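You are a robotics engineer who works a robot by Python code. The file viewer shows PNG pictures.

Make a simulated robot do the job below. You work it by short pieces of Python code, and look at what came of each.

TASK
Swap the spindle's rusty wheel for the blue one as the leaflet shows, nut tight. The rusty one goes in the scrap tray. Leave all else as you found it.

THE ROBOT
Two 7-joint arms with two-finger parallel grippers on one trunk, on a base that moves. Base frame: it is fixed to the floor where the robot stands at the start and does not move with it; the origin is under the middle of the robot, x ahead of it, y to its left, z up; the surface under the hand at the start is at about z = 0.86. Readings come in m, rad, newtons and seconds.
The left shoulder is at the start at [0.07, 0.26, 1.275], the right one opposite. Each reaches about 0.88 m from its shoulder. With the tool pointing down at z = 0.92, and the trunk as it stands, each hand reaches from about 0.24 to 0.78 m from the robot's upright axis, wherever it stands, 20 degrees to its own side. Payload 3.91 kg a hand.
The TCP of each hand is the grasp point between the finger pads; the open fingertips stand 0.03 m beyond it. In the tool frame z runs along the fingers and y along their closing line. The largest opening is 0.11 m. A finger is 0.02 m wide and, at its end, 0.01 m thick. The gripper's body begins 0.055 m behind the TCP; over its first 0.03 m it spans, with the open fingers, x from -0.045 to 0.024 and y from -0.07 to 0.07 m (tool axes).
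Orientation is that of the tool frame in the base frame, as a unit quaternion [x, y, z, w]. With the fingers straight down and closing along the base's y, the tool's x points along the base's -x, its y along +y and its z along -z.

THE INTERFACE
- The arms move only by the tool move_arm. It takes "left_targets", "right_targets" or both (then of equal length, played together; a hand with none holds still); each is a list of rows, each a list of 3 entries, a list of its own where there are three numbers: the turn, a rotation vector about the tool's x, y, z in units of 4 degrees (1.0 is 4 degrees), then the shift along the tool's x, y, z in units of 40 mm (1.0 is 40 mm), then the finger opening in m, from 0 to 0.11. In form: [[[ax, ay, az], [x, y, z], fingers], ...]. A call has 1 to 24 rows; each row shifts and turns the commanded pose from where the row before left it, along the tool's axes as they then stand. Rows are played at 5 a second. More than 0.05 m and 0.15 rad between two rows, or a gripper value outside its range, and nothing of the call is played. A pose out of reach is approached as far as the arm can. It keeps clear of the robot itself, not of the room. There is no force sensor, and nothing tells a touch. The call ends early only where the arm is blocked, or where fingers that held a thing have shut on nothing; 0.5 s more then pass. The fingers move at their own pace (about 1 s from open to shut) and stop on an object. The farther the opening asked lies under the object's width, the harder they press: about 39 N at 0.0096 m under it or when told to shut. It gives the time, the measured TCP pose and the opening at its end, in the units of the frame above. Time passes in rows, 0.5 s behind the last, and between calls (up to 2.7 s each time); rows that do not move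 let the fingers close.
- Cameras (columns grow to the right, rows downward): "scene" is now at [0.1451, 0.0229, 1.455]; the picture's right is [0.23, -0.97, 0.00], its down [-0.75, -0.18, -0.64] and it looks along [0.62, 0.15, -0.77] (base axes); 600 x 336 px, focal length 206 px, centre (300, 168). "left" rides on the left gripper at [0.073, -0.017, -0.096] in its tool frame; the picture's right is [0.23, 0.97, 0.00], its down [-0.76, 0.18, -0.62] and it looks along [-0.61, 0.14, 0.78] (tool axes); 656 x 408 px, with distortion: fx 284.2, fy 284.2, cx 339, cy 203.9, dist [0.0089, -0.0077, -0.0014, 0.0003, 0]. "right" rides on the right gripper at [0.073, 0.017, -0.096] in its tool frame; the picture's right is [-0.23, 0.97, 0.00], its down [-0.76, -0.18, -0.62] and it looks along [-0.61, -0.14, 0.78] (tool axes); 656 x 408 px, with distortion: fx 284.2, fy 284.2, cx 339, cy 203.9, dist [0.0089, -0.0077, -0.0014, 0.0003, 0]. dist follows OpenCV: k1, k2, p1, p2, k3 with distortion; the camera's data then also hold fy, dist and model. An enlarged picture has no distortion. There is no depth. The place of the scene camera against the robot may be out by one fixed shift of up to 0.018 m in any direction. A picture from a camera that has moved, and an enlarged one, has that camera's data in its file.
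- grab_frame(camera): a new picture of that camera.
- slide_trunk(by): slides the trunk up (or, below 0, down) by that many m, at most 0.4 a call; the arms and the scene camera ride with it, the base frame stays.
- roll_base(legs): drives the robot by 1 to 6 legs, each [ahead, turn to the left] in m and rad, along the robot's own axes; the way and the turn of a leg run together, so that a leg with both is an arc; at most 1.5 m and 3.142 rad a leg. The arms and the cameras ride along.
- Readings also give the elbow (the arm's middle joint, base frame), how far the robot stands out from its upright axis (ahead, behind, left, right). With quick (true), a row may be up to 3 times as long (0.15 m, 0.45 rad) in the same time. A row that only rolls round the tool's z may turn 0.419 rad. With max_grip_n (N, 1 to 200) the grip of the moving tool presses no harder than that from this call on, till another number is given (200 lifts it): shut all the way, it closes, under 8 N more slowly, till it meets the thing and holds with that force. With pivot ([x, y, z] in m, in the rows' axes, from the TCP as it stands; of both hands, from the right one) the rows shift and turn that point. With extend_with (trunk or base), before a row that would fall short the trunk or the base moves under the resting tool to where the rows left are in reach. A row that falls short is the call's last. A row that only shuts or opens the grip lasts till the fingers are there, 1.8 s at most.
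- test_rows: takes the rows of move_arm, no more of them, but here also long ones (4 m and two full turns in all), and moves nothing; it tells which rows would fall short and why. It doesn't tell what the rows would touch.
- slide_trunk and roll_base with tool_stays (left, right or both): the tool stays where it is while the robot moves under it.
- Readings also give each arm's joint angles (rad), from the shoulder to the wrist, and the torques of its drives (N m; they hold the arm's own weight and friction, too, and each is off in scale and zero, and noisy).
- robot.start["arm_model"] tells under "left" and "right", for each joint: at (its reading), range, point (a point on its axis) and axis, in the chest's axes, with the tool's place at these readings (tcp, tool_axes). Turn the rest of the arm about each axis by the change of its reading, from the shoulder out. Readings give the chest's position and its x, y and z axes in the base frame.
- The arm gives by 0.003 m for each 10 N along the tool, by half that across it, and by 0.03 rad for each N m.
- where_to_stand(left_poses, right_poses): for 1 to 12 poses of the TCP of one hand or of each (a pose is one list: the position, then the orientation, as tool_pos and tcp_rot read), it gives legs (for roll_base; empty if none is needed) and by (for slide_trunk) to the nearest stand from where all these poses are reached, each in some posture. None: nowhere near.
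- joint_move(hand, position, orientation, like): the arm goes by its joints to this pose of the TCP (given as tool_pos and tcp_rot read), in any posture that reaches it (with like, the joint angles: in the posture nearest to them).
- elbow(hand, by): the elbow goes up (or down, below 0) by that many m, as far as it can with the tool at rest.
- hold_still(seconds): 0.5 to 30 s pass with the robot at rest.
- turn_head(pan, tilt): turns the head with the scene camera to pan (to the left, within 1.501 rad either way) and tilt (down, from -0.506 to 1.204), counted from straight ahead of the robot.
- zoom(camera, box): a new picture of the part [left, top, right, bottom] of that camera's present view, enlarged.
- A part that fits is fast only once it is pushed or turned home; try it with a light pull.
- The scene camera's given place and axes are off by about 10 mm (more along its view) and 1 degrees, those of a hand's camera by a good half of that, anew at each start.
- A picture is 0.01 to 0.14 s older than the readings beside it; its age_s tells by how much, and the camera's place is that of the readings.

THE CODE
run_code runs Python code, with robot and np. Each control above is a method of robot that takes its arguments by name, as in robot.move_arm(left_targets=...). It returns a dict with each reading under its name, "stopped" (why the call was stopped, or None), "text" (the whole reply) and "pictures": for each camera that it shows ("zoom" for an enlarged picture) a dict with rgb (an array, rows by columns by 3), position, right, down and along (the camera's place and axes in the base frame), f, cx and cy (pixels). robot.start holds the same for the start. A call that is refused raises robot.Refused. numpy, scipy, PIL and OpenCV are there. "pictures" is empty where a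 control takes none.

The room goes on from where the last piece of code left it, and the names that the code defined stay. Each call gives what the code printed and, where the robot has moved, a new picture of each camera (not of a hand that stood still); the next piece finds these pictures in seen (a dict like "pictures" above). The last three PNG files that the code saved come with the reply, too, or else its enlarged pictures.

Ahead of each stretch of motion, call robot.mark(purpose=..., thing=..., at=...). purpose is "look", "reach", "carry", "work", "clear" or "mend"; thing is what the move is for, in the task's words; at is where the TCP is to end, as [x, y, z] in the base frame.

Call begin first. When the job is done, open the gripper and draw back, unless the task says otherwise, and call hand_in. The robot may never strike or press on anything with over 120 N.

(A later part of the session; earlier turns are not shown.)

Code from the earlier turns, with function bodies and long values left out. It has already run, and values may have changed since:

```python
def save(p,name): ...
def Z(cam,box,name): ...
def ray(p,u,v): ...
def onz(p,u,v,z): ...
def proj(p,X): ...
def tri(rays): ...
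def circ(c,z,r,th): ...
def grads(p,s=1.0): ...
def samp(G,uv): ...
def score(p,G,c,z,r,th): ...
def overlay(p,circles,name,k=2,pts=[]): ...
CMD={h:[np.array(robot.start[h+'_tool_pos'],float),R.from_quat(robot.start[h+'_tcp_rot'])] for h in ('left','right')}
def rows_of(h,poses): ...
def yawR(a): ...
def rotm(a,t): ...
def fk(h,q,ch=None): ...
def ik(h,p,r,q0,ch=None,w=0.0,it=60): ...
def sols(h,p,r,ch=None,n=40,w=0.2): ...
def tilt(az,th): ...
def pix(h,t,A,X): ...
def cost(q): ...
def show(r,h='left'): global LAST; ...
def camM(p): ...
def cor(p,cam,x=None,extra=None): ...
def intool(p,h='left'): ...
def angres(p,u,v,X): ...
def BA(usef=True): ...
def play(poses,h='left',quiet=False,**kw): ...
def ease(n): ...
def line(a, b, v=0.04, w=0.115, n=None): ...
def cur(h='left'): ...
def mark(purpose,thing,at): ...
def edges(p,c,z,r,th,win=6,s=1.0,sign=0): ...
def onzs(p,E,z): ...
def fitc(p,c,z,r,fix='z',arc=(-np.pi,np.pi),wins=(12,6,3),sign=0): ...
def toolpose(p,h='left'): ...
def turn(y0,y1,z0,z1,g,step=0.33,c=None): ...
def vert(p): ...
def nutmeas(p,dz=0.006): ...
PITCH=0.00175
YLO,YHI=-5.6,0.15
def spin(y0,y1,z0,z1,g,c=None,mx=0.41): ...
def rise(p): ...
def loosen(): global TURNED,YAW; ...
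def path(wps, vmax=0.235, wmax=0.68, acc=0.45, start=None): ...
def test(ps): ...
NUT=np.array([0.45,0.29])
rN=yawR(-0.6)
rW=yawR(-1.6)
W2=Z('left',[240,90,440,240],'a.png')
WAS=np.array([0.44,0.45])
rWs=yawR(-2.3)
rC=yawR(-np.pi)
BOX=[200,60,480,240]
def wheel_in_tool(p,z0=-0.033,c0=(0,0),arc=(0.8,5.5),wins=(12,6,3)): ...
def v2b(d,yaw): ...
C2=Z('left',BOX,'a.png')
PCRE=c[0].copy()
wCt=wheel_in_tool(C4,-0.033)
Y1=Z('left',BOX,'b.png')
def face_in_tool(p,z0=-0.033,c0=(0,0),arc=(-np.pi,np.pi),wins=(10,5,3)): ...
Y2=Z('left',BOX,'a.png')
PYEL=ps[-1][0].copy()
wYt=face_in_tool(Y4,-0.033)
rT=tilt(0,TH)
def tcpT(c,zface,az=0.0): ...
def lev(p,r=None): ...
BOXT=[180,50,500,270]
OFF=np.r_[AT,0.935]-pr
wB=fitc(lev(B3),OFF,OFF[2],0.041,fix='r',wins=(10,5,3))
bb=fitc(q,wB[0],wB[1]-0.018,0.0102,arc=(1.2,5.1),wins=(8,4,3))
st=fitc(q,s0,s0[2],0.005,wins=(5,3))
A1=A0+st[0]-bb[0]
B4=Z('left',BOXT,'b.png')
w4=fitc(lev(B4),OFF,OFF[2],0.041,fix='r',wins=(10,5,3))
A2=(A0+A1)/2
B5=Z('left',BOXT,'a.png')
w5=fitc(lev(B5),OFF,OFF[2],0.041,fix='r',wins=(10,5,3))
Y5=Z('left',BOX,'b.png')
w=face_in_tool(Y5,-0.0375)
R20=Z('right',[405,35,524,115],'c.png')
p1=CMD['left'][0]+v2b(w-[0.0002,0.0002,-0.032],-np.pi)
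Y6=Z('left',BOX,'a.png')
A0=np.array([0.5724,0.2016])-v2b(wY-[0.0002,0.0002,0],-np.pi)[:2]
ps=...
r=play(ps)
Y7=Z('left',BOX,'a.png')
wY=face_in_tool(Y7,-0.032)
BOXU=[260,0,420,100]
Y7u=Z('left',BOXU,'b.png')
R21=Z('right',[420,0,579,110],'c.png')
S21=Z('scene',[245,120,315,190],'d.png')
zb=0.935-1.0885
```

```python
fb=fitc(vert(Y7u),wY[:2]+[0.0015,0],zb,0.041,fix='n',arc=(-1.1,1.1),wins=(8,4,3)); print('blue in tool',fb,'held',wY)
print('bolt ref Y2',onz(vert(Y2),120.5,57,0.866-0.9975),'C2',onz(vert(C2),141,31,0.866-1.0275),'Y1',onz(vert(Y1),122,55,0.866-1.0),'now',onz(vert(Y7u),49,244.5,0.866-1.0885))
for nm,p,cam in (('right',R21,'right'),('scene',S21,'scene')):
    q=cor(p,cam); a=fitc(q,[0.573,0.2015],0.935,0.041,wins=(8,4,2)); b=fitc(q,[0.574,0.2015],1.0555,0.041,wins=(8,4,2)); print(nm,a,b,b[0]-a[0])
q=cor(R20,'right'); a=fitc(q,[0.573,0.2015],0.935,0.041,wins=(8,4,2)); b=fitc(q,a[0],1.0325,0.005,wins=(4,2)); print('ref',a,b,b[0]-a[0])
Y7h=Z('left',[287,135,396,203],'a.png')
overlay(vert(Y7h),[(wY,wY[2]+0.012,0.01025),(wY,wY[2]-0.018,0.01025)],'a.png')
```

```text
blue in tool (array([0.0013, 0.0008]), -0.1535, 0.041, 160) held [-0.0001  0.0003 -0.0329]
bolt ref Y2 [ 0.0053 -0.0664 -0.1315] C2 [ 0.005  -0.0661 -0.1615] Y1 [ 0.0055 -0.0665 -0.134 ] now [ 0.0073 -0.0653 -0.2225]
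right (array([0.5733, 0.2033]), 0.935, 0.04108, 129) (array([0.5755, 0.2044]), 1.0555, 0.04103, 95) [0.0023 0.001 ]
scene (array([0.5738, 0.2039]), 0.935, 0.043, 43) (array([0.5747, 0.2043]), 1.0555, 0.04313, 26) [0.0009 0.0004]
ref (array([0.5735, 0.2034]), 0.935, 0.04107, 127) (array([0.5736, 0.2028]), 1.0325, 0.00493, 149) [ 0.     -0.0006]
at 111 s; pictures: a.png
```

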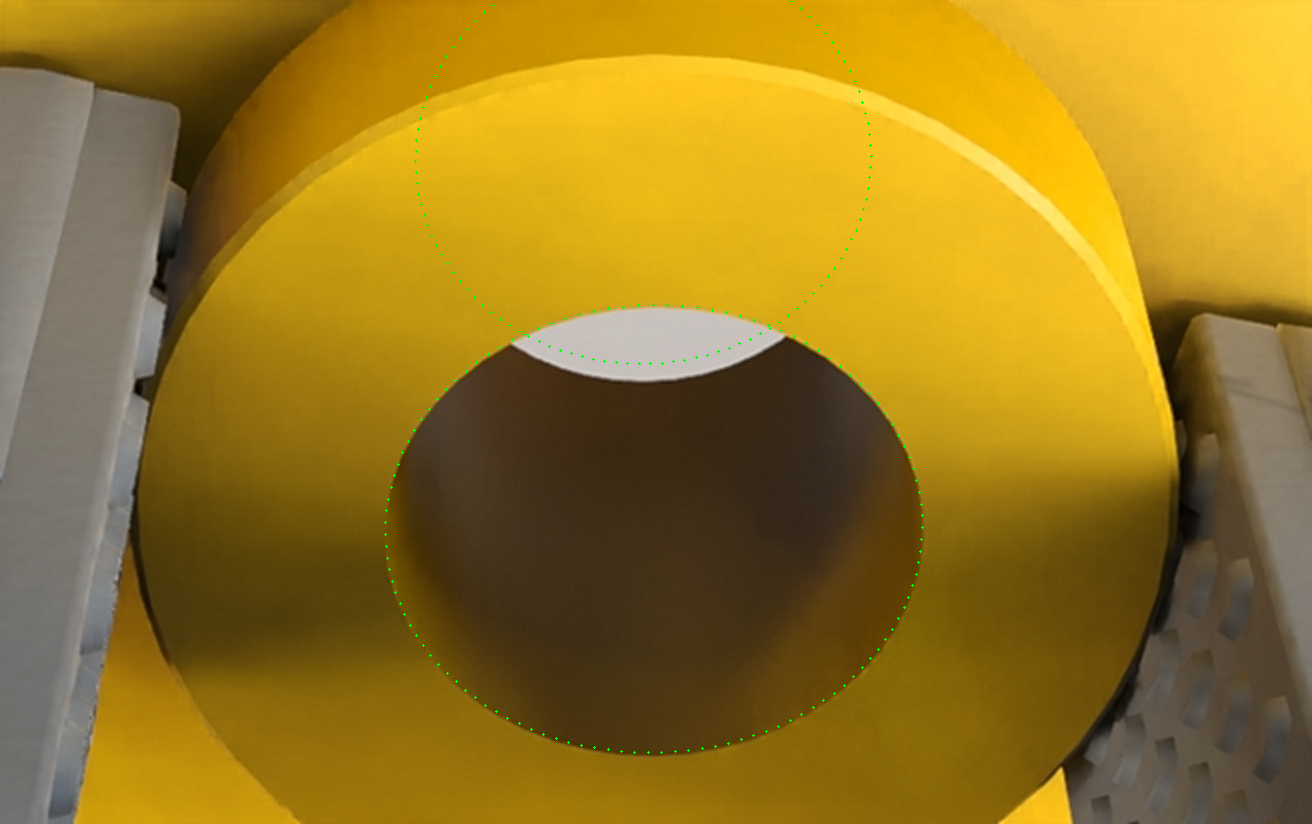

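```python
A1=A0+[-0.0018,-0.0007]
mark('carry','yellow wheel',np.r_[A1,0.997])
r=play(path([(np.r_[A1,1.078],rC,0,0,0.05),(np.r_[A1,1.055],rC,0,0,0.035)]))
Y8=Z('left',BOX,'a.png'); w4=face_in_tool(Y8,-0.033)
assert r['left_tool_pos'][2]-1.055<0.0035 and abs(w4[2]-wY[2])<0.001
A2=A1+[0.0003,0.0002]
r=play(path([(np.r_[A2,1.007],rC,0,0,0.07),(np.r_[A2,0.9958],rC,0,0,0.03)]))
Y9=Z('left',BOX,'b.png'); face_in_tool(Y9,-0.033); R22=Z('right',[420,20,529,88],'c.png')
```

```text
t 112.3 stop None pos [0.5721 0.2016 1.0555] err mm [1.8 0.6 0.5] rot err [ 0.002  0.    -0.002] gap 0.0393
   q [1.927, 0.37, -2.061, 1.581, -1.211, 0.326, -0.384] tau [22.98, 1.23, 7.94, -3.46, -0.07, 0.13, 0.1] chest [0.0012, -0.0001, 1.2731]
face in tool (array([-0.0001,  0.0003]), -0.03303, 0.041, 126)
t 114.0 stop None pos [0.5725 0.2004 0.9981] err mm [ 1.9 -0.8  2.3] rot err [ 0.002  0.    -0.   ] gap 0.0393
   q [1.819, 0.365, -2.082, 1.557, -1.154, 0.236, -0.389] tau [19.76, 0.03, 6.42, -1.68, -0.02, 0.55, 0.04] chest [0.0007, -0.0002, 1.2733]
face in tool (array([-0.0001,  0.0003]), -0.03287, 0.041, 107)
at 114 s; pictures: scene, left, a.png, b.png, c.png
```

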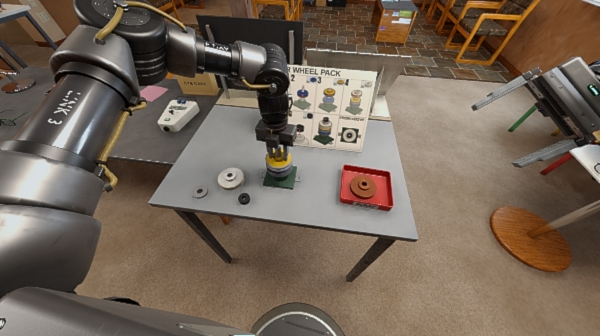

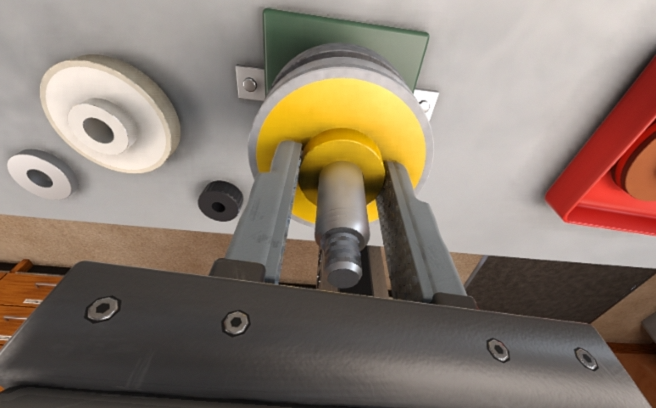

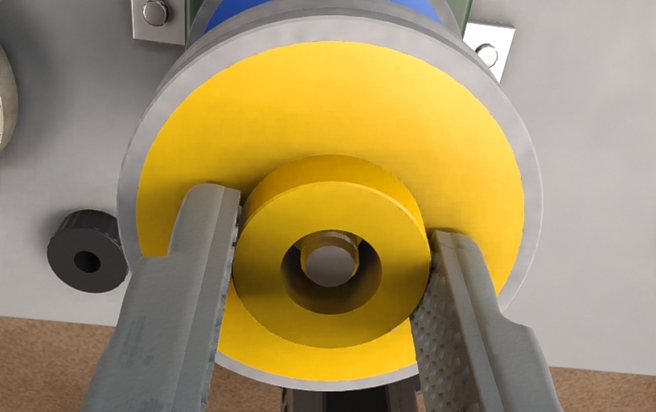

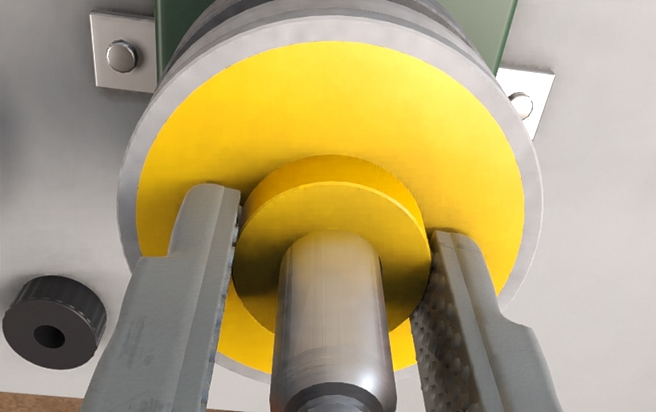

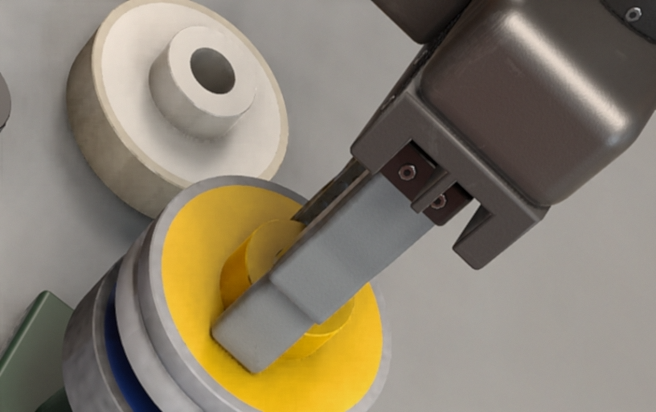

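```python
mark('clear','yellow wheel',np.r_[A2,1.09])
r=play([(np.r_[A2,0.9975],rC,0),(np.r_[A2,0.9975],rC,0.066)])
p1=PCRE+v2b(wCt-[0,0.0002,-0.0323],-np.pi)+[-0.001,0,0]
ps=path([(np.r_[A2,1.015],rC,0.066,0,0.12),(np.r_[A2,1.098],rC,0.066,0.025),(np.r_[p1[:2],1.09],rC,0.066,0.09),(p1+[0,0,0.03],rC,0.066,0),(p1+[0,0,0.005],rC,0.066,0,0.07)])
test(ps); mark('reach','cream wheel',p1)
r=play(ps)
C5=Z('left',BOX,'a.png'); w=wheel_in_tool(C5,-0.037); w=face_in_tool(C5,w[2],w[:2],wins=(4,3))
assert np.abs(w-[0,0,-0.037]).max()<0.003
p1=CMD['left'][0]+v2b(w-[0.0002,0.0002,-0.032],-np.pi); print(p1)
r=play([(p1,rC,0.054),(p1,rC,0.0)])
C6=Z('left',BOX,'a.png'); wC=face_in_tool(C6,-0.0325,wins=(6,3))
assert 0.034<r['left_finger_gap']<0.043
A0=A1-v2b(wC-wY,-np.pi)[:2]
ps=path([(p1+[0,0,0.02],rC,0,0,0.1),(np.r_[p1[:2],1.115],rC,0,0.08),(np.r_[A0,1.118],rC,0,0.024),(np.r_[A0,1.088],rC,0,0,0.08)])
test(ps); mark('carry','cream wheel',np.r_[A0,1.027])
r=play(ps)
C7=Z('left',BOX,'a.png'); wC=face_in_tool(C7,-0.0325,wins=(6,3))
C7u=Z('left',BOXU,'b.png'); R23=Z('right',[420,0,579,110],'c.png')
zb=0.965-1.0885
fb=fitc(vert(C7u),wC[:2],zb,0.041,fix='n',arc=(-1.0,1.0),wins=(12,6,3)); print('yellow in tool',fb,'held',wC)
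q=cor(R23,'right'); a=fitc(q,[0.5733,0.2033],0.965,0.041,wins=(4,2)); b=fitc(q,[0.5735,0.2035],1.0555,0.045,arc=(1.6,4.7),wins=(8,4,2)); print(a,b,b[0]-a[0])
overlay(vert(C7u),[(wC,zb,0.045),(wC,zb,0.041),(wC,wC[2],0.041)],'b.png')
```

```text
t 114.9 stop None pos [0.5709 0.2006 0.999 ] err mm [ 0.3 -0.6  1.5] rot err [ 0.002  0.    -0.   ] gap 0.0662
   q [1.817, 0.365, -2.082, 1.557, -1.154, 0.234, -0.389] tau [21.3, 0.32, 7.06, -2.77, -0.17, 0.22, 0.01] chest [0.0009, -0.0001, 1.2731]
13 rows: every row is in reach
t 118.0 stop None pos [0.5152 0.3694 0.9133] err mm [ 1.4 -1.1  1.5] rot err [ 0.002  0.    -0.002] gap 0.0662
   q [1.696, 0.768, -2.166, 1.689, -1.058, 0.031, -0.67] tau [18.71, 0.37, 6.95, -1.93, 0.01, 0.15, 0.02] chest [-0.0, 0.0, 1.2749]
wheel in tool (array([-0.0009,  0.0002]), -0.0373, 0.045, 123)
face in tool (array([-0.0007,  0.0002]), -0.03705, 0.041, 136)
[0.5147 0.3705 0.9067]
t 118.8 stop None pos [0.5145 0.3692 0.908 ] err mm [-0.2 -1.3  1.3] rot err [ 0.002  0.    -0.002] gap 0.0396
   q [1.686, 0.764, -2.166, 1.677, -1.049, 0.028, -0.675] tau [17.83, 0.3, 7.14, -1.3, -0.04, 0.52, 0.0] chest [-0.0001, -0.0002, 1.2749]
face in tool (array([0.0007, 0.0003]), -0.03225, 0.041, 122)
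12 rows: every row is in reach
t 121.8 stop None pos [0.5723 0.1998 1.0882] err mm [ 1.2 -1.2  0.2] rot err [ 0.002  0.    -0.002] gap 0.0396
   q [2.019, 0.353, -2.114, 1.585, -1.189, 0.412, -0.374] tau [23.04, 0.42, 7.31, -3.81, -0.15, 0.36, -0.03] chest [0.0001, -0.0003, 1.2745]
face in tool (array([0.0005, 0.0003]), -0.03217, 0.041, 114)
yellow in tool (array([0.0005, 0.0002]), -0.1235, 0.041, 160) held [ 0.0005  0.0003 -0.0322]
(array([0.5732, 0.2032]), 0.965, 0.04104, 123) (array([0.5737, 0.2047]), 1.0555, 0.04516, 96) [0.0005 0.0015]
at 122 s; pictures: scene, left, a.png, c.png, b.png
```

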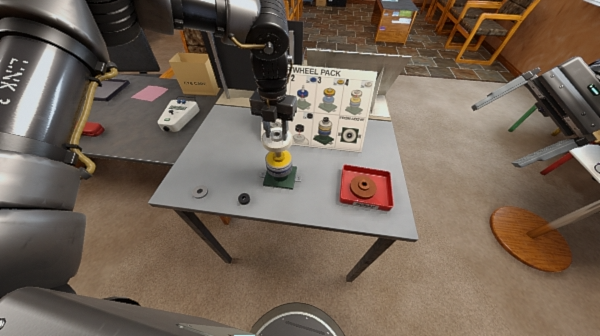

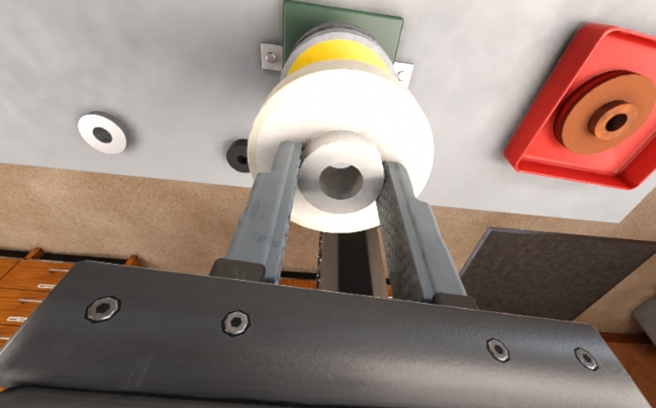

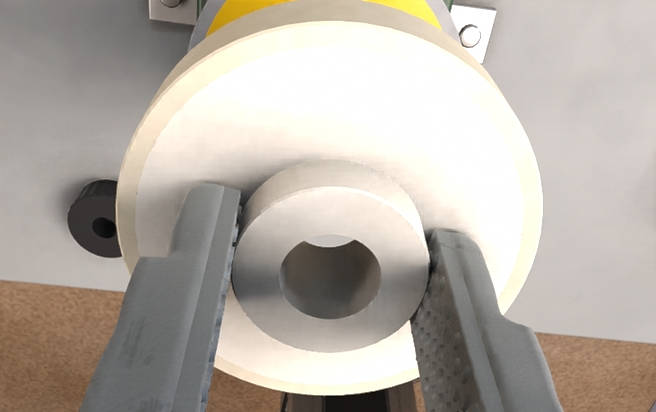

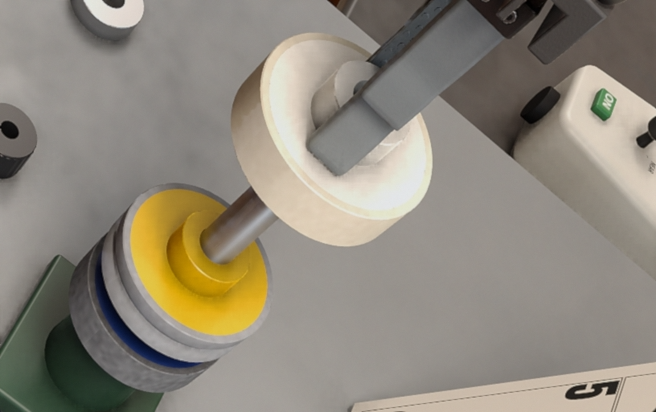

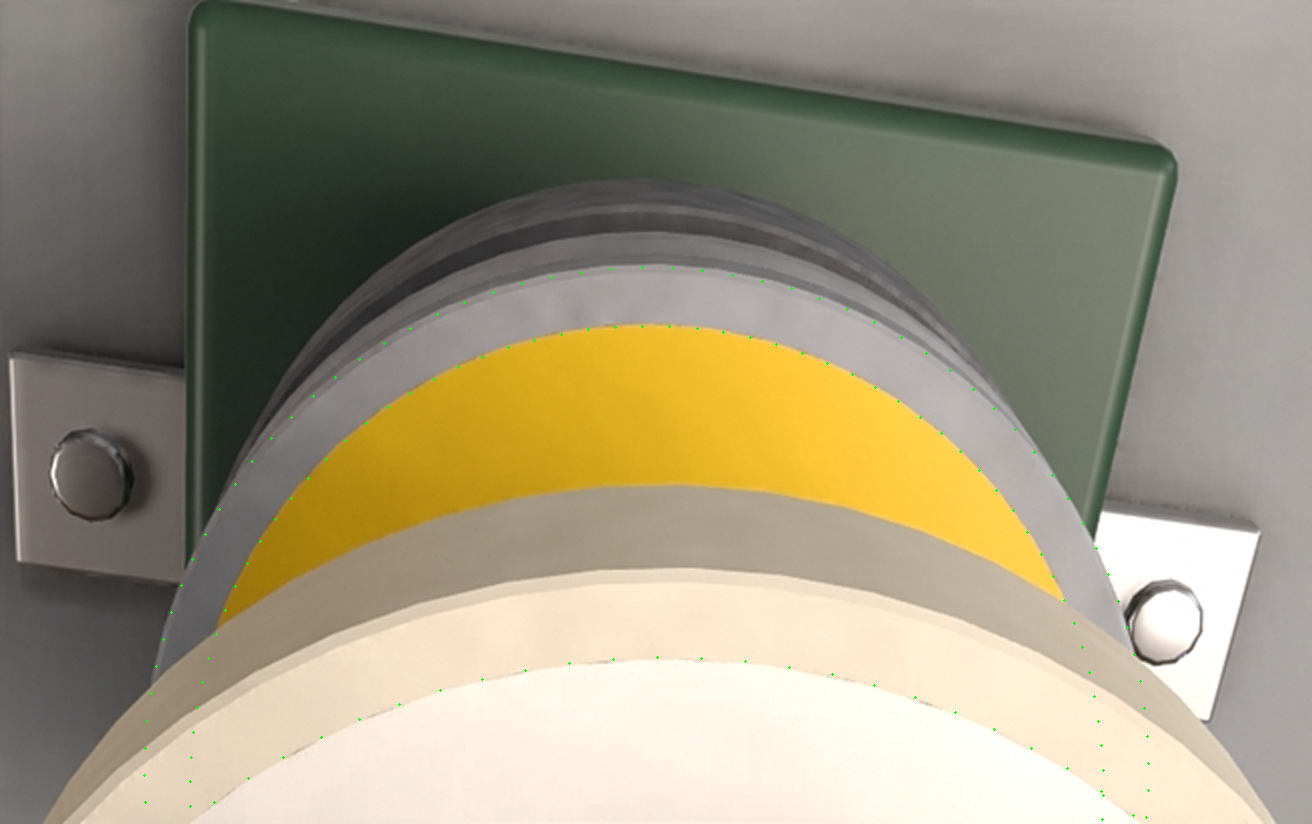

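```python
mark('carry','cream wheel',np.r_[A0,1.027])
r=play(path([(np.r_[A0,1.075],rC,0,0,0.05),(np.r_[A0,1.058],rC,0,0,0.035),(np.r_[A0,1.036],rC,0,0,0.05),(np.r_[A0,1.0252],rC,0,0,0.03)]))
C8=Z('left',BOX,'a.png'); face_in_tool(C8,-0.0325,wins=(6,3)); R24=Z('right',[430,10,539,78],'c.png')
```

```text
t 123.7 stop None pos [0.5704 0.2    1.0286] err mm [-0.7 -1.   3.4] rot err [ 0.002 -0.002 -0.002] gap 0.0396
   q [1.902, 0.354, -2.129, 1.58, -1.131, 0.305, -0.365] tau [19.8, -0.26, 6.49, -2.18, 0.09, 0.7, 0.0] chest [-0.0003, -0.0001, 1.2746]
face in tool (array([0.0006, 0.0003]), -0.03212, 0.041, 117)
at 124 s; pictures: scene, left, a.png, c.png
```

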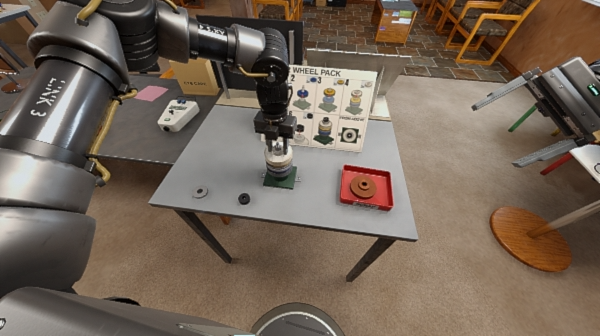

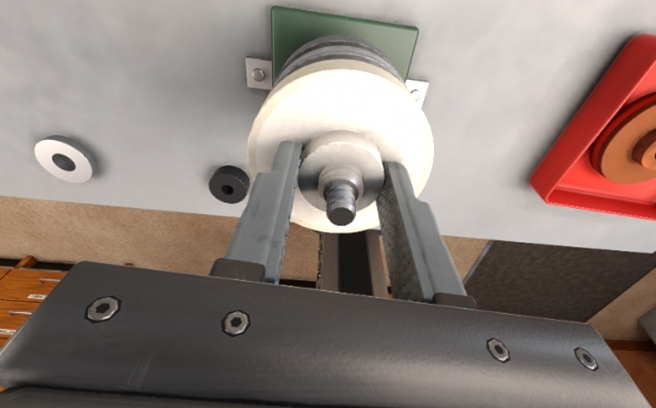

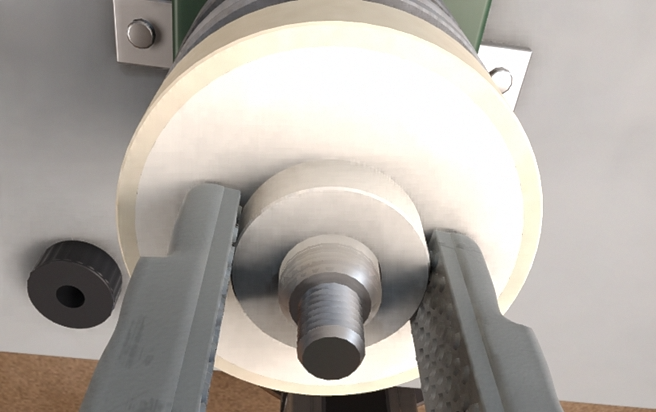

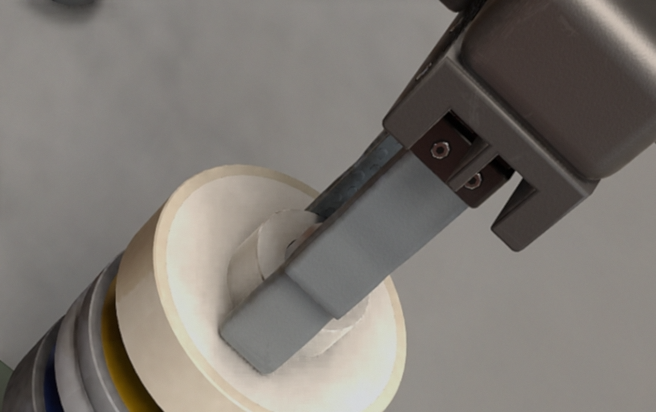

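```python
mark('clear','cream wheel',np.r_[A0,1.09])
r=play([(np.r_[A0,1.027],rC,0),(np.r_[A0,1.027],rC,0.066)])
p1=np.r_[WAS,0.888]
ps=path([(np.r_[A0,1.045],rC,0.066,0,0.12),(np.r_[A0,1.098],yawR(-3.08),0.068,0.025),(np.r_[p1[:2],1.08],yawR(-2.55),0.074,0.13),(p1+[0,0,0.03],rWs,0.074,0),(p1+[0,0,0.005],rWs,0.074,0,0.07)])
test(ps); mark('reach','washer',p1)
r=play(ps)
BOXW=[240,90,440,240]
def washer_in_tool(p,z0):
    w=fitc(vert(p),[0.0015,0.0005],z0,0.025,fix='r',arc=(1.6,4.7),wins=(16,6,3)); print('washer in tool',w); return np.r_[w[0],w[1]],w[3]
W4=Z('left',BOXW,'a.png'); w,n=washer_in_tool(W4,-0.028)
assert n>110 and np.abs(w-[0.0015,0.0005,-0.028]).max()<0.003
p1=CMD['left'][0]+v2b(w-[0.0015,0.0005,-0.0224],-2.3); print(p1)
r=play([(p1,rWs,0.064),(p1,rWs,0.0)])
W5=Z('left',BOXW,'a.png'); wW,n=washer_in_tool(W5,-0.0225)
assert 0.045<r['left_finger_gap']<0.053
A0=np.array([0.5714,0.2003])-v2b(wW-[0.0015,0.0006,0],-1.6)[:2]
ps=path([(p1+[0,0,0.02],rWs,0,0,0.1),(np.r_[p1[:2],1.095],yawR(-2.05),0,0.13),(np.r_[A0,1.103],yawR(-1.63),0,0.024),(np.r_[A0,1.078],rW,0,0),(np.r_[A0,1.06],rW,0,0,0.05)])
test(ps); mark('carry','washer',np.r_[A0,1.038])
r=play(ps)
W6=Z('left',BOXW,'a.png'); wW,n=washer_in_tool(W6,-0.0225)
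W6b=Z('left',[210,30,470,220],'b.png'); wc=wheel_in_tool(W6b,-0.065,arc=(-2,2)); wf=face_in_tool(W6b,-0.065,arc=(-2,2),wins=(8,4,3))
print('ref'); face_in_tool(W2,-0.043,wins=(6,3))
R25=Z('right',[440,0,549,68],'c.png')
```

```text
t 124.4 stop None pos [0.5705 0.2009 1.0281] err mm [-0.6 -0.1  1.1] rot err [ 0.002 -0.002 -0.002] gap 0.066
   q [1.902, 0.356, -2.128, 1.583, -1.131, 0.304, -0.363] tau [21.12, 0.23, 6.6, -3.43, -0.09, 0.19, 0.02] chest [-0.0005, -0.0004, 1.2744]
14 rows: every row is in reach
t 127.7 stop None pos [0.4401 0.4503 0.8933] err mm [0.1 0.3 0.3] rot err [ 0.0026 -0.001  -0.0011] gap 0.0722
   q [1.662, 1.051, -2.161, 1.831, -1.063, -0.084, 0.014] tau [14.29, 0.33, 6.62, -1.05, -0.06, 0.22, 0.01] chest [-0.0002, -0.0001, 1.2746]
washer in tool (array([0.0009, 0.0006]), -0.02719, 0.025, 157)
[0.4405 0.4504 0.8882]
t 128.9 stop None pos [0.4408 0.4502 0.891 ] err mm [ 0.3 -0.2  2.8] rot err [ 0.0018  0.0008 -0.0011] gap 0.0487
   q [1.653, 1.047, -2.161, 1.822, -1.058, -0.086, 0.009] tau [14.27, -0.05, 6.21, -0.26, 0.05, 0.19, 0.09] chest [0.0009, 0.0006, 1.2748]
washer in tool (array([0.0008, 0.0005]), -0.02379, 0.025, 121)
14 rows: every row is in reach
t 132.4 stop None pos [0.5711 0.2    1.0601] err mm [-0.4  0.4  0.1] rot err [-0.     -0.0028  0.0009] gap 0.0487
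   q [1.934, 0.368, -2.061, 1.578, -1.213, 0.333, 1.157] tau [21.8, 0.73, 7.13, -3.35, -0.07, 0.21, 0.06] chest [0.0013, 0.0011, 1.2752]
washer in tool (array([0.0015, 0.0006]), -0.02442, 0.025, 160)
wheel in tool (array([0.0003, 0.0009]), -0.06512, 0.045, 111)
face in tool (array([-0.0004,  0.0007]), -0.0643, 0.041, 143)
ref
face in tool (array([0.0001, 0.0003]), -0.04262, 0.041, 64)
at 132 s; pictures: scene, left, a.png, b.png, c.png
```

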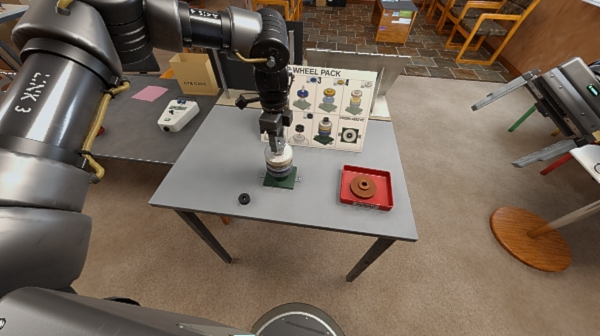

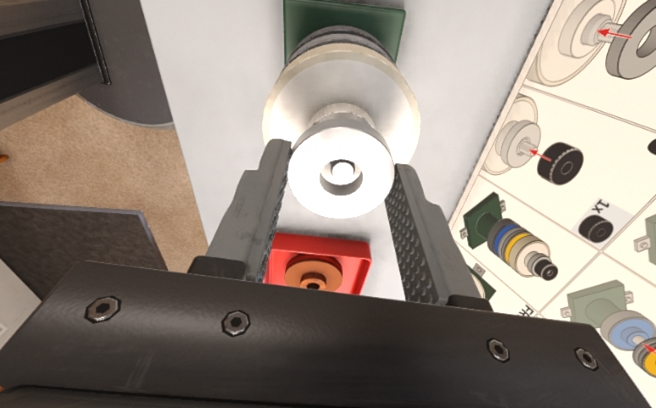

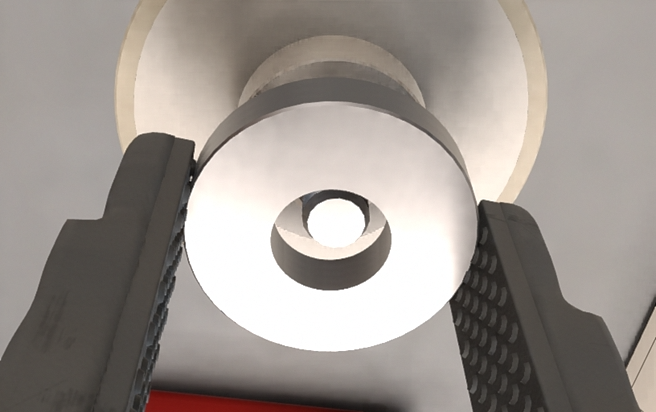

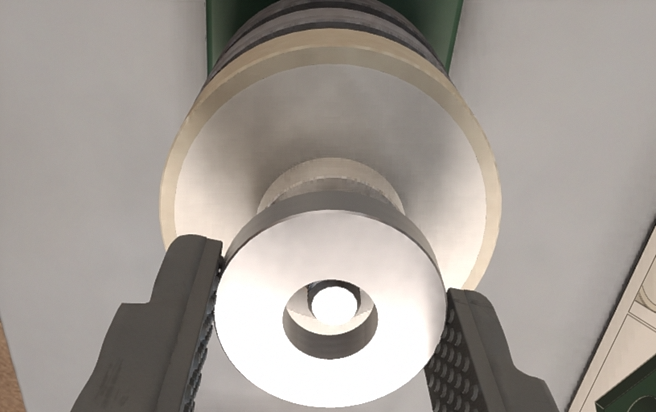

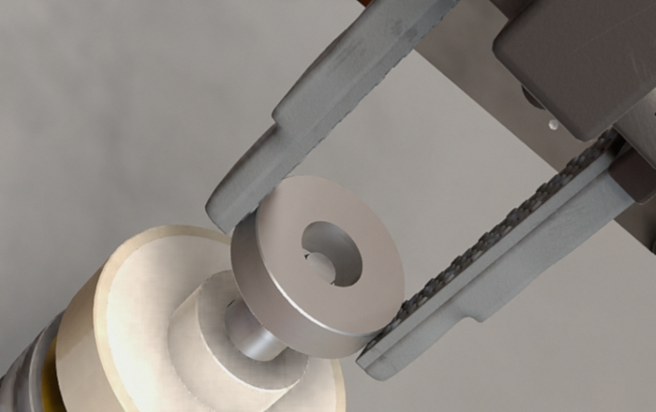

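```python
A1=A0+[0.0004,0]
mark('carry','washer',np.r_[A1,1.039])
r=play(path([(np.r_[A1,1.054],rW,0,0,0.04),(np.r_[A1,1.038],rW,0,0,0.03)]))
W7=Z('left',BOXW,'a.png'); wW,n=washer_in_tool(W7,-0.0244); wc=wheel_in_tool(W7,-0.045); print('washer over wheel',wW[2]-wc[2],'was',0.04304-0.02238)
assert abs(wW[2]-wc[2]-0.0207)<0.0012
mark('clear','washer',np.r_[A1,1.09])
r=play([(np.r_[A1,1.0395],rW,0),(np.r_[A1,1.0395],rW,0.072)])
p1=np.r_[NUT,0.892]+v2b([-0.0012,0,0],-0.6)
ps=path([(np.r_[A1,1.056],rW,0.072,0,0.12),(np.r_[A1,1.098],yawR(-1.54),0.072,0.025),(np.r_[p1[:2],1.095],yawR(-0.95),0.068,0.06),(p1+[0,0,0.03],rN,0.064,0),(p1+[0,0,0.005],rN,0.064,0,0.07)])
test(ps); mark('reach','nut',p1)
r=play(ps)
BOXN=[250,110,430,250]
def nut_in_tool(p,z0):
    w=fitc(vert(p),[0.0005,0.0003],z0,0.019,fix='r',arc=(1.7,4.6),wins=(16,6,3)); print('nut in tool',w); return np.r_[w[0],w[1]],w[3]
N3=Z('left',BOXN,'b.png'); w,n=nut_in_tool(N3,-0.0215); R26=Z('right',[430,10,539,78],'c.png')
```

```text
t 133.4 stop None pos [0.5735 0.1988 1.0398] err mm [ 1.6 -0.8  1.8] rot err [ 0.0014 -0.0043  0.0009] gap 0.0488
   q [1.895, 0.365, -2.066, 1.569, -1.197, 0.3, 1.157] tau [19.8, -0.69, 7.31, -2.47, 0.53, 0.49, 0.01] chest [0.0013, 0.0011, 1.2753]
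washer in tool (array([0.0018, 0.0007]), -0.02466, 0.025, 146)
wheel in tool (array([0.0002, 0.0002]), -0.04503, 0.045, 88)
washer over wheel 0.02037 was 0.02066
t 134.6 stop None pos [0.5725 0.198  1.0395] err mm [ 0.6 -1.6  0. ] rot err [ 0.0014 -0.0043  0.0009] gap 0.0716
   q [1.895, 0.365, -2.065, 1.571, -1.197, 0.3, 1.159] tau [21.17, 0.66, 7.03, -2.92, -0.09, 0.31, 0.04] chest [0.0014, 0.0008, 1.2752]
14 rows: every row is in reach
t 137.8 stop None pos [0.4493 0.2908 0.8977] err mm [0.3 0.1 0.7] rot err [-0.0038  0.0012  0.0014] gap 0.0658
   q [1.655, 0.686, -2.159, 1.977, -1.045, -0.141, 2.206] tau [18.04, 0.59, 6.46, -0.24, 0.03, 0.2, 0.04] chest [0.0014, 0.0008, 1.2748]
nut in tool (array([0.0008, 0.0004]), -0.02129, 0.019, 160)
at 138 s; pictures: scene, left, a.png, b.png, c.png
```

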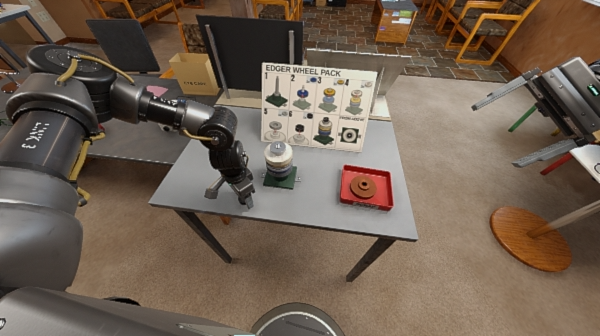

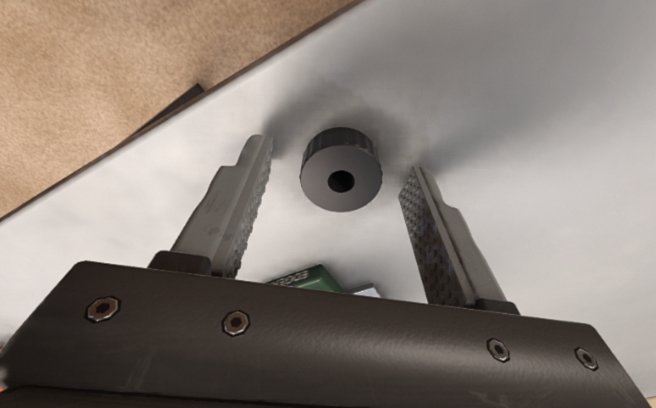

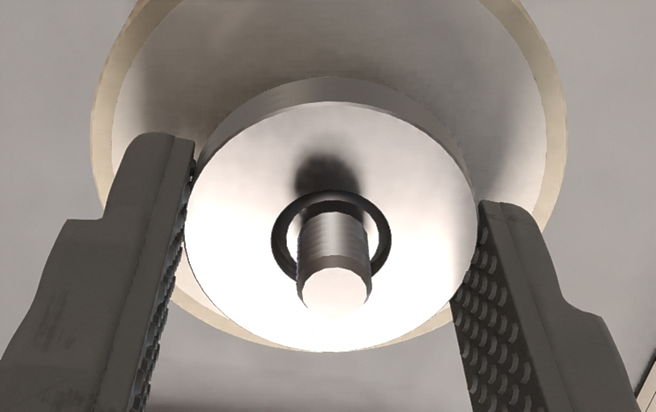

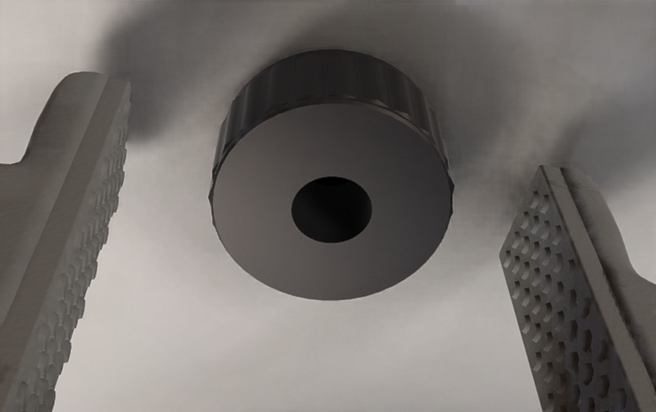

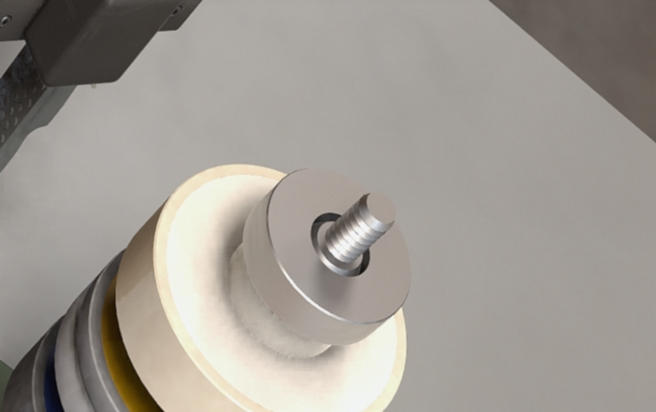

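```python
p1=CMD['left'][0]+v2b(w-[0.0006,0.0003,-0.0165],-0.6); print(p1)
mark('reach','nut',p1)
r=play([(p1,rN,0.052),(p1,rN,0.0)])
N4=Z('left',BOXN,'a.png'); wN,n=nut_in_tool(N4,-0.0167)
assert 0.033<r['left_finger_gap']<0.041
rH=yawR(YHI); A0=np.array([0.5725,0.2008])-v2b(wN-[0.0006,0.0003,0],YHI)[:2]
ps=path([(p1+[0,0,0.02],rN,0,0,0.1),(np.r_[p1[:2],1.105],yawR(-0.25),0,0.06),(np.r_[A0,1.108],yawR(0.1),0,0.022),(np.r_[A0,1.085],rH,0,0),(np.r_[A0,1.0725],rH,0,0,0.05)])
test(ps); mark('carry','nut',np.r_[A0,1.06])
r=play(ps)
N5=Z('left',BOXN,'a.png'); wN,n=nut_in_tool(N5,-0.0167)
N5b=Z('left',[220,25,460,205],'b.png'); wc=wheel_in_tool(N5b,-0.0775,arc=(-2,2)); wf=face_in_tool(N5b,wc[2],wc[:2],arc=(-2,2),wins=(6,4,3))
print('same box'); wheel_in_tool(N5,wc[2],wc[:2],arc=(1,5.3),wins=(6,3))
R27=Z('right',[440,0,549,68],'c.png')
```

```text
[0.4492 0.2907 0.8922]
t 138.9 stop None pos [0.4493 0.2901 0.8941] err mm [ 0.1 -0.6  1.9] rot err [-0.0044 -0.0007 -0.0011] gap 0.0363
   q [1.644, 0.684, -2.159, 1.969, -1.042, -0.147, 2.199] tau [18.11, 0.53, 6.41, -0.37, -0.11, 0.28, 0.07] chest [0.0013, 0.0007, 1.2748]
nut in tool (array([0.0007, 0.0002]), -0.01735, 0.019, 153)
12 rows: every row is in reach
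t 141.7 stop None pos [0.5718 0.2005 1.0712] err mm [-0.6 -0.4 -1.3] rot err [0.0018 0.0021 0.0022] gap 0.0363
   q [1.958, 0.363, -2.063, 1.571, -1.229, 0.363, 2.902] tau [20.68, 0.64, 6.87, -3.53, -0.05, 0.22, 0.02] chest [0.0013, 0.0004, 1.2745]
nut in tool (array([0.001 , 0.0003]), -0.01775, 0.019, 146)
wheel in tool (array([0.0013, 0.0003]), -0.0769, 0.045, 142)
face in tool (array([0.0015, 0.0004]), -0.07671, 0.041, 151)
same box
wheel in tool (array([0.0009, 0.0002]), -0.07705, 0.045, 49)
at 142 s; pictures: scene, left, a.png, b.png, c.png
```

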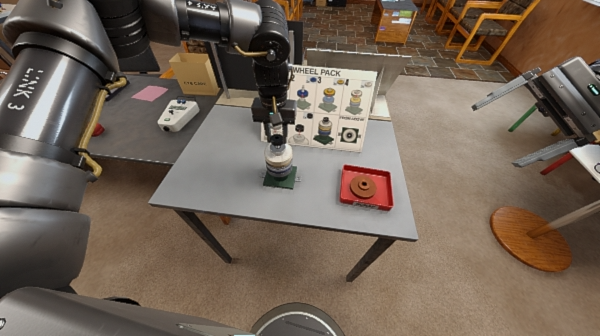

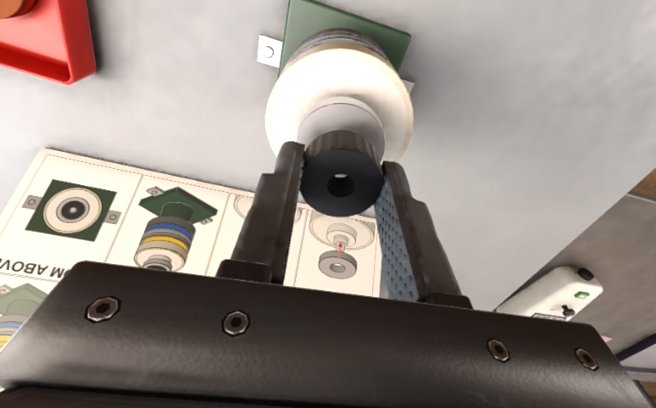

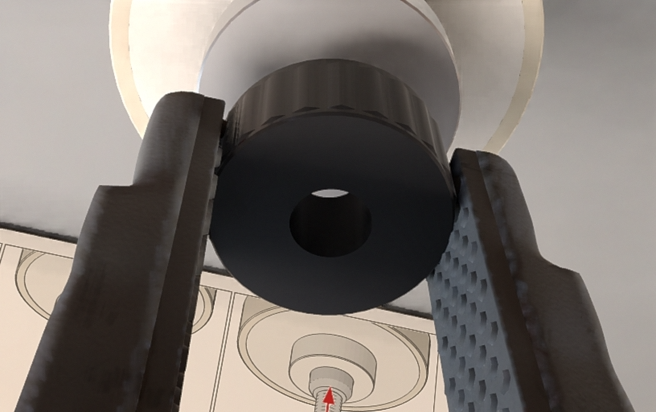

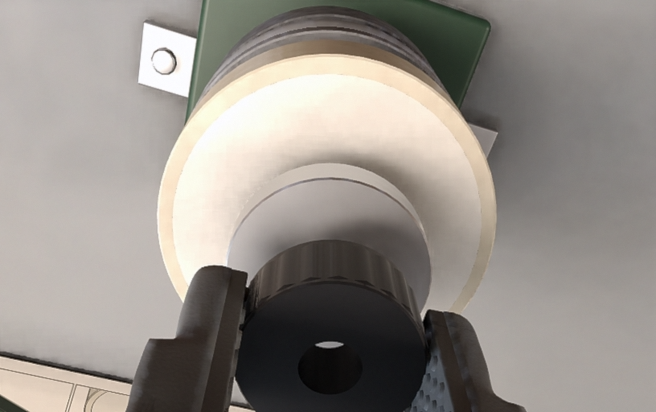

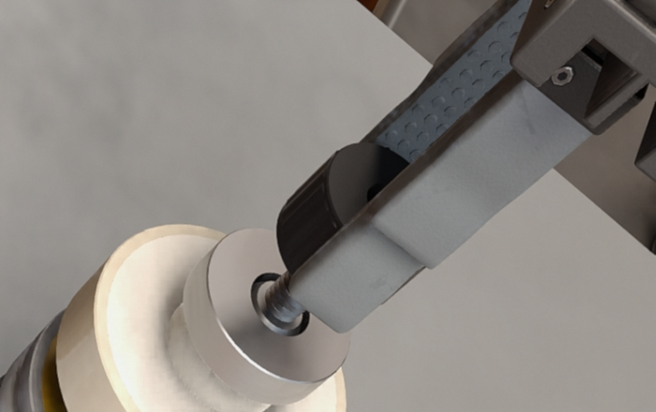

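```python
A1=A0+v2b([0.0009,0.0001,0],YHI)[:2]
mark('carry','nut',np.r_[A1,1.059])
r=play(path([(np.r_[A1,1.070],rH,0,0,0.02),(np.r_[A1,1.0588],rH,0,0,0.02)]))
def state(name='a.png',z0=None):
    p=Z('left',BOXN,name); n,_=nut_in_tool(p,-0.0172)
    zw=(0.995-LAST['left_tool_pos'][2]) if z0 is None else z0
    w=wheel_in_tool(p,zw,n[:2]-[0.0008,0.0002],arc=(1,5.3)); print('nut above tight, mm:',round((n[2]-w[2])*1e3-40.17,2)); return p,n,w
N6,n,w=state(); R28=Z('right',[430,10,539,78],'c.png')
```

```text
t 142.8 stop None pos [0.5731 0.2012 1.06  ] err mm [-0.1  0.1  1.2] rot err [0.0038 0.0023 0.0022] gap 0.0363
   q [1.936, 0.361, -2.066, 1.562, -1.218, 0.344, 2.897] tau [20.07, 0.13, 7.52, -3.23, 0.31, 0.07, -0.01] chest [0.0008, 0.0008, 1.2745]
nut in tool (array([0.0012, 0.0003]), -0.01802, 0.019, 137)
wheel in tool (array([-0.0007, -0.0006]), -0.06538, 0.045, 35)
nut above tight, mm: 7.19
at 143 s; pictures: scene, left, a.png, c.png
```

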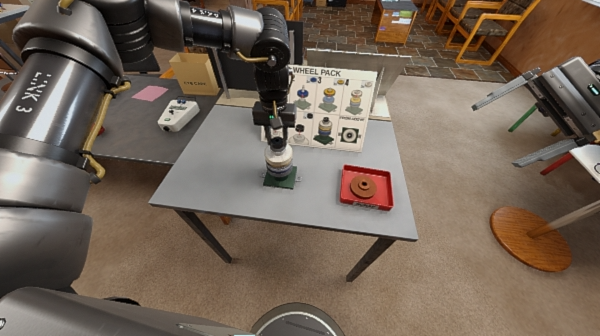

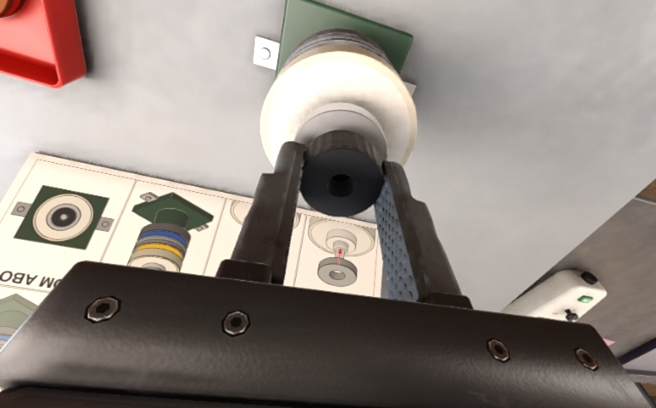

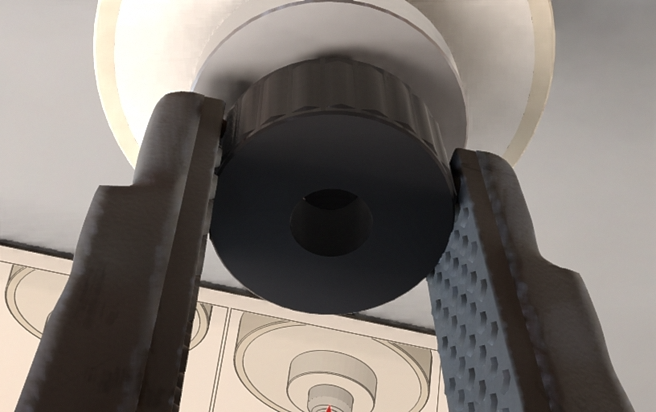

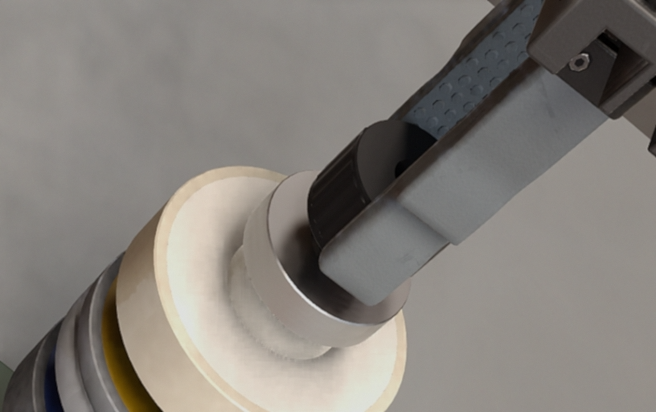

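```python
AX=A1.copy()
mark('work','nut',np.r_[AX,1.057])
ps=spin(YHI,YLO,1.058,1.0562,0.0,mx=0.28)
r=play(ps); YAW=YLO
N7,n,w=state(); R29=Z('right',[430,10,539,78],'c.png')
N7b=Z('left',[220,25,460,205],'b.png'); wc=wheel_in_tool(N7b,w[2],arc=(-2,2)); wf=face_in_tool(N7b,wc[2],wc[:2],arc=(-2,2),wins=(6,4,3))
```

```text
t 147.6 stop None pos [0.5729 0.2008 1.0579] err mm [-0.3 -0.3  1.7] rot err [ 0.0026 -0.0012  0.0065] gap 0.0362
   q [2.019, 0.318, -2.25, 1.599, -1.033, 0.41, -2.777] tau [19.74, 0.21, 6.19, -3.42, 0.66, 0.12, -0.07] chest [-0.0004, 0.0004, 1.2751]
nut in tool (array([0.001 , 0.0003]), -0.01782, 0.019, 159)
wheel in tool (array([ 0.0002, -0.0001]), -0.0634, 0.045, 64)
nut above tight, mm: 5.41
wheel in tool (array([ 0.0002, -0.0001]), -0.06335, 0.045, 154)
face in tool (array([ 0.0003, -0.    ]), -0.06306, 0.041, 154)
at 148 s; pictures: scene, left, a.png, c.png, b.png
```

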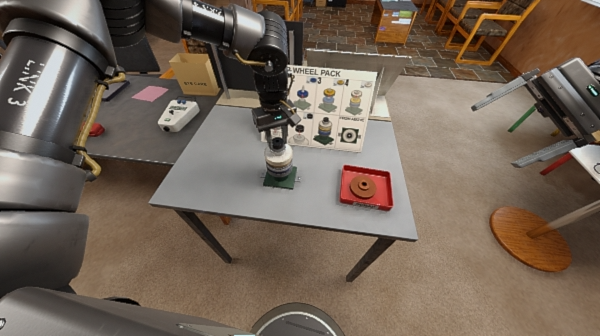

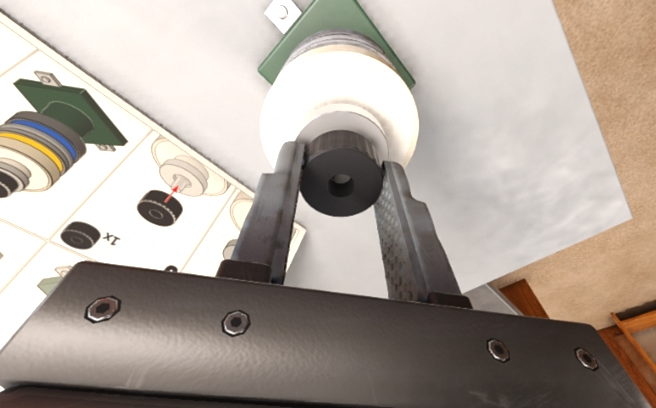

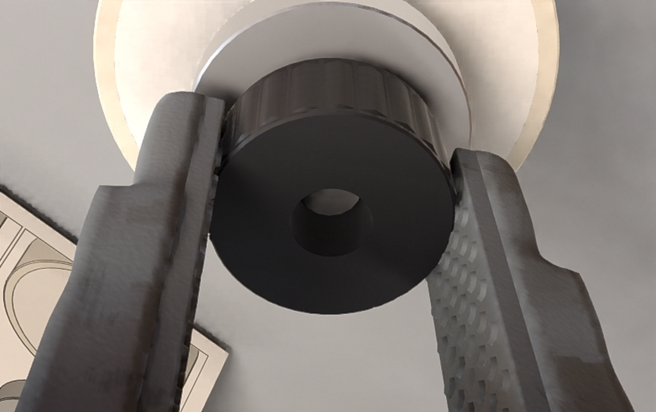

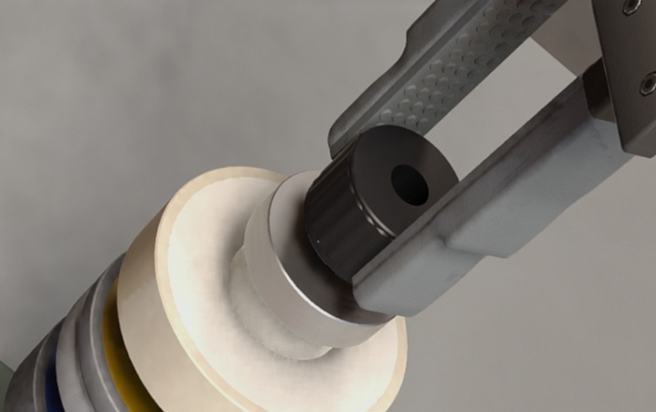

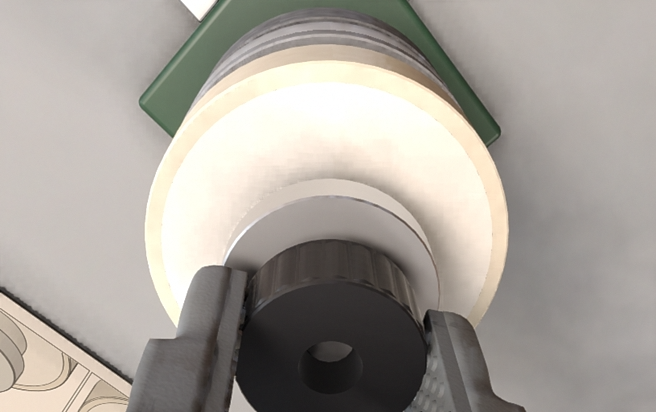

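```python
H=0.0054
def tighten(y0=YHI,y1=YLO,mx=0.41):
    global YAW,H
    z=1.0515+H; c=cur(); dz=(y0-y1)/2/np.pi*PITCH
    mark('work','nut',np.r_[AX,z-dz])
    play([(np.r_[AX,z],c[1],0.0),(np.r_[AX,z],c[1],0.052)]+spin(YAW,y0,z,z,0.052)+[(np.r_[AX,z],yawR(y0),0.0)])
    play(spin(y0,y1,z,z-dz-0.0004,0.0,mx=mx)); YAW=y1; H-=dz
    p,n,w=state(); print('expected',H*1e3); return p,(n[2]-w[2])-0.04017
p,h=tighten(); assert abs(h-H)<0.0006
p,h=tighten(); R30=Z('right',[430,10,539,78],'c.png')
```

```text
t 153.0 stop None pos [0.5727 0.2012 1.0571] err mm [-0.5  0.1  0.2] rot err [0.     0.     0.0002] gap 0.036
   q [1.883, 0.384, -1.976, 1.553, -1.292, 0.293, 2.871] tau [21.32, -0.51, 7.53, -3.29, 0.01, 0.19, 0.1] chest [0.0006, 0.0005, 1.2739]
t 156.7 stop None pos [0.5743 0.2015 1.057 ] err mm [1.1 0.4 2.1] rot err [0.0019 0.0007 0.0002] gap 0.036
   q [2.021, 0.312, -2.262, 1.602, -1.018, 0.41, -2.777] tau [21.67, -0.86, 7.12, -4.19, 0.58, 0.07, -0.05] chest [0.0005, 0.001, 1.2744]
nut in tool (array([0.001 , 0.0003]), -0.01636, 0.019, 143)
wheel in tool (array([ 0.0001, -0.    ]), -0.06027, 0.045, 65)
nut above tight, mm: 3.74
expected 3.7985033851378036
t 162.0 stop None pos [0.5742 0.2012 1.0571] err mm [1.  0.1 1.8] rot err [0.004  0.0003 0.0002] gap 0.0357
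   q [1.874, 0.382, -1.965, 1.548, -1.304, 0.284, 2.868] tau [22.32, -0.27, 6.98, -3.25, 0.39, 0.27, 0.01] chest [0.0006, 0.0006, 1.2743]
t 165.6 stop None pos [0.5737 0.202  1.0543] err mm [0.5 0.9 1. ] rot err [0.005  0.0039 0.0002] gap 0.0357
   q [2.012, 0.316, -2.253, 1.597, -1.03, 0.408, -2.782] tau [21.72, -0.46, 6.82, -4.31, 0.57, 0.22, 0.07] chest [0.0005, 0.0005, 1.2743]
nut in tool (array([0.0011, 0.0003]), -0.01656, 0.019, 143)
wheel in tool (array([ 0.0003, -0.0002]), -0.05864, 0.045, 70)
nut above tight, mm: 1.91
expected 2.197006770275607
at 166 s; pictures: scene, left, a.png, c.png
```

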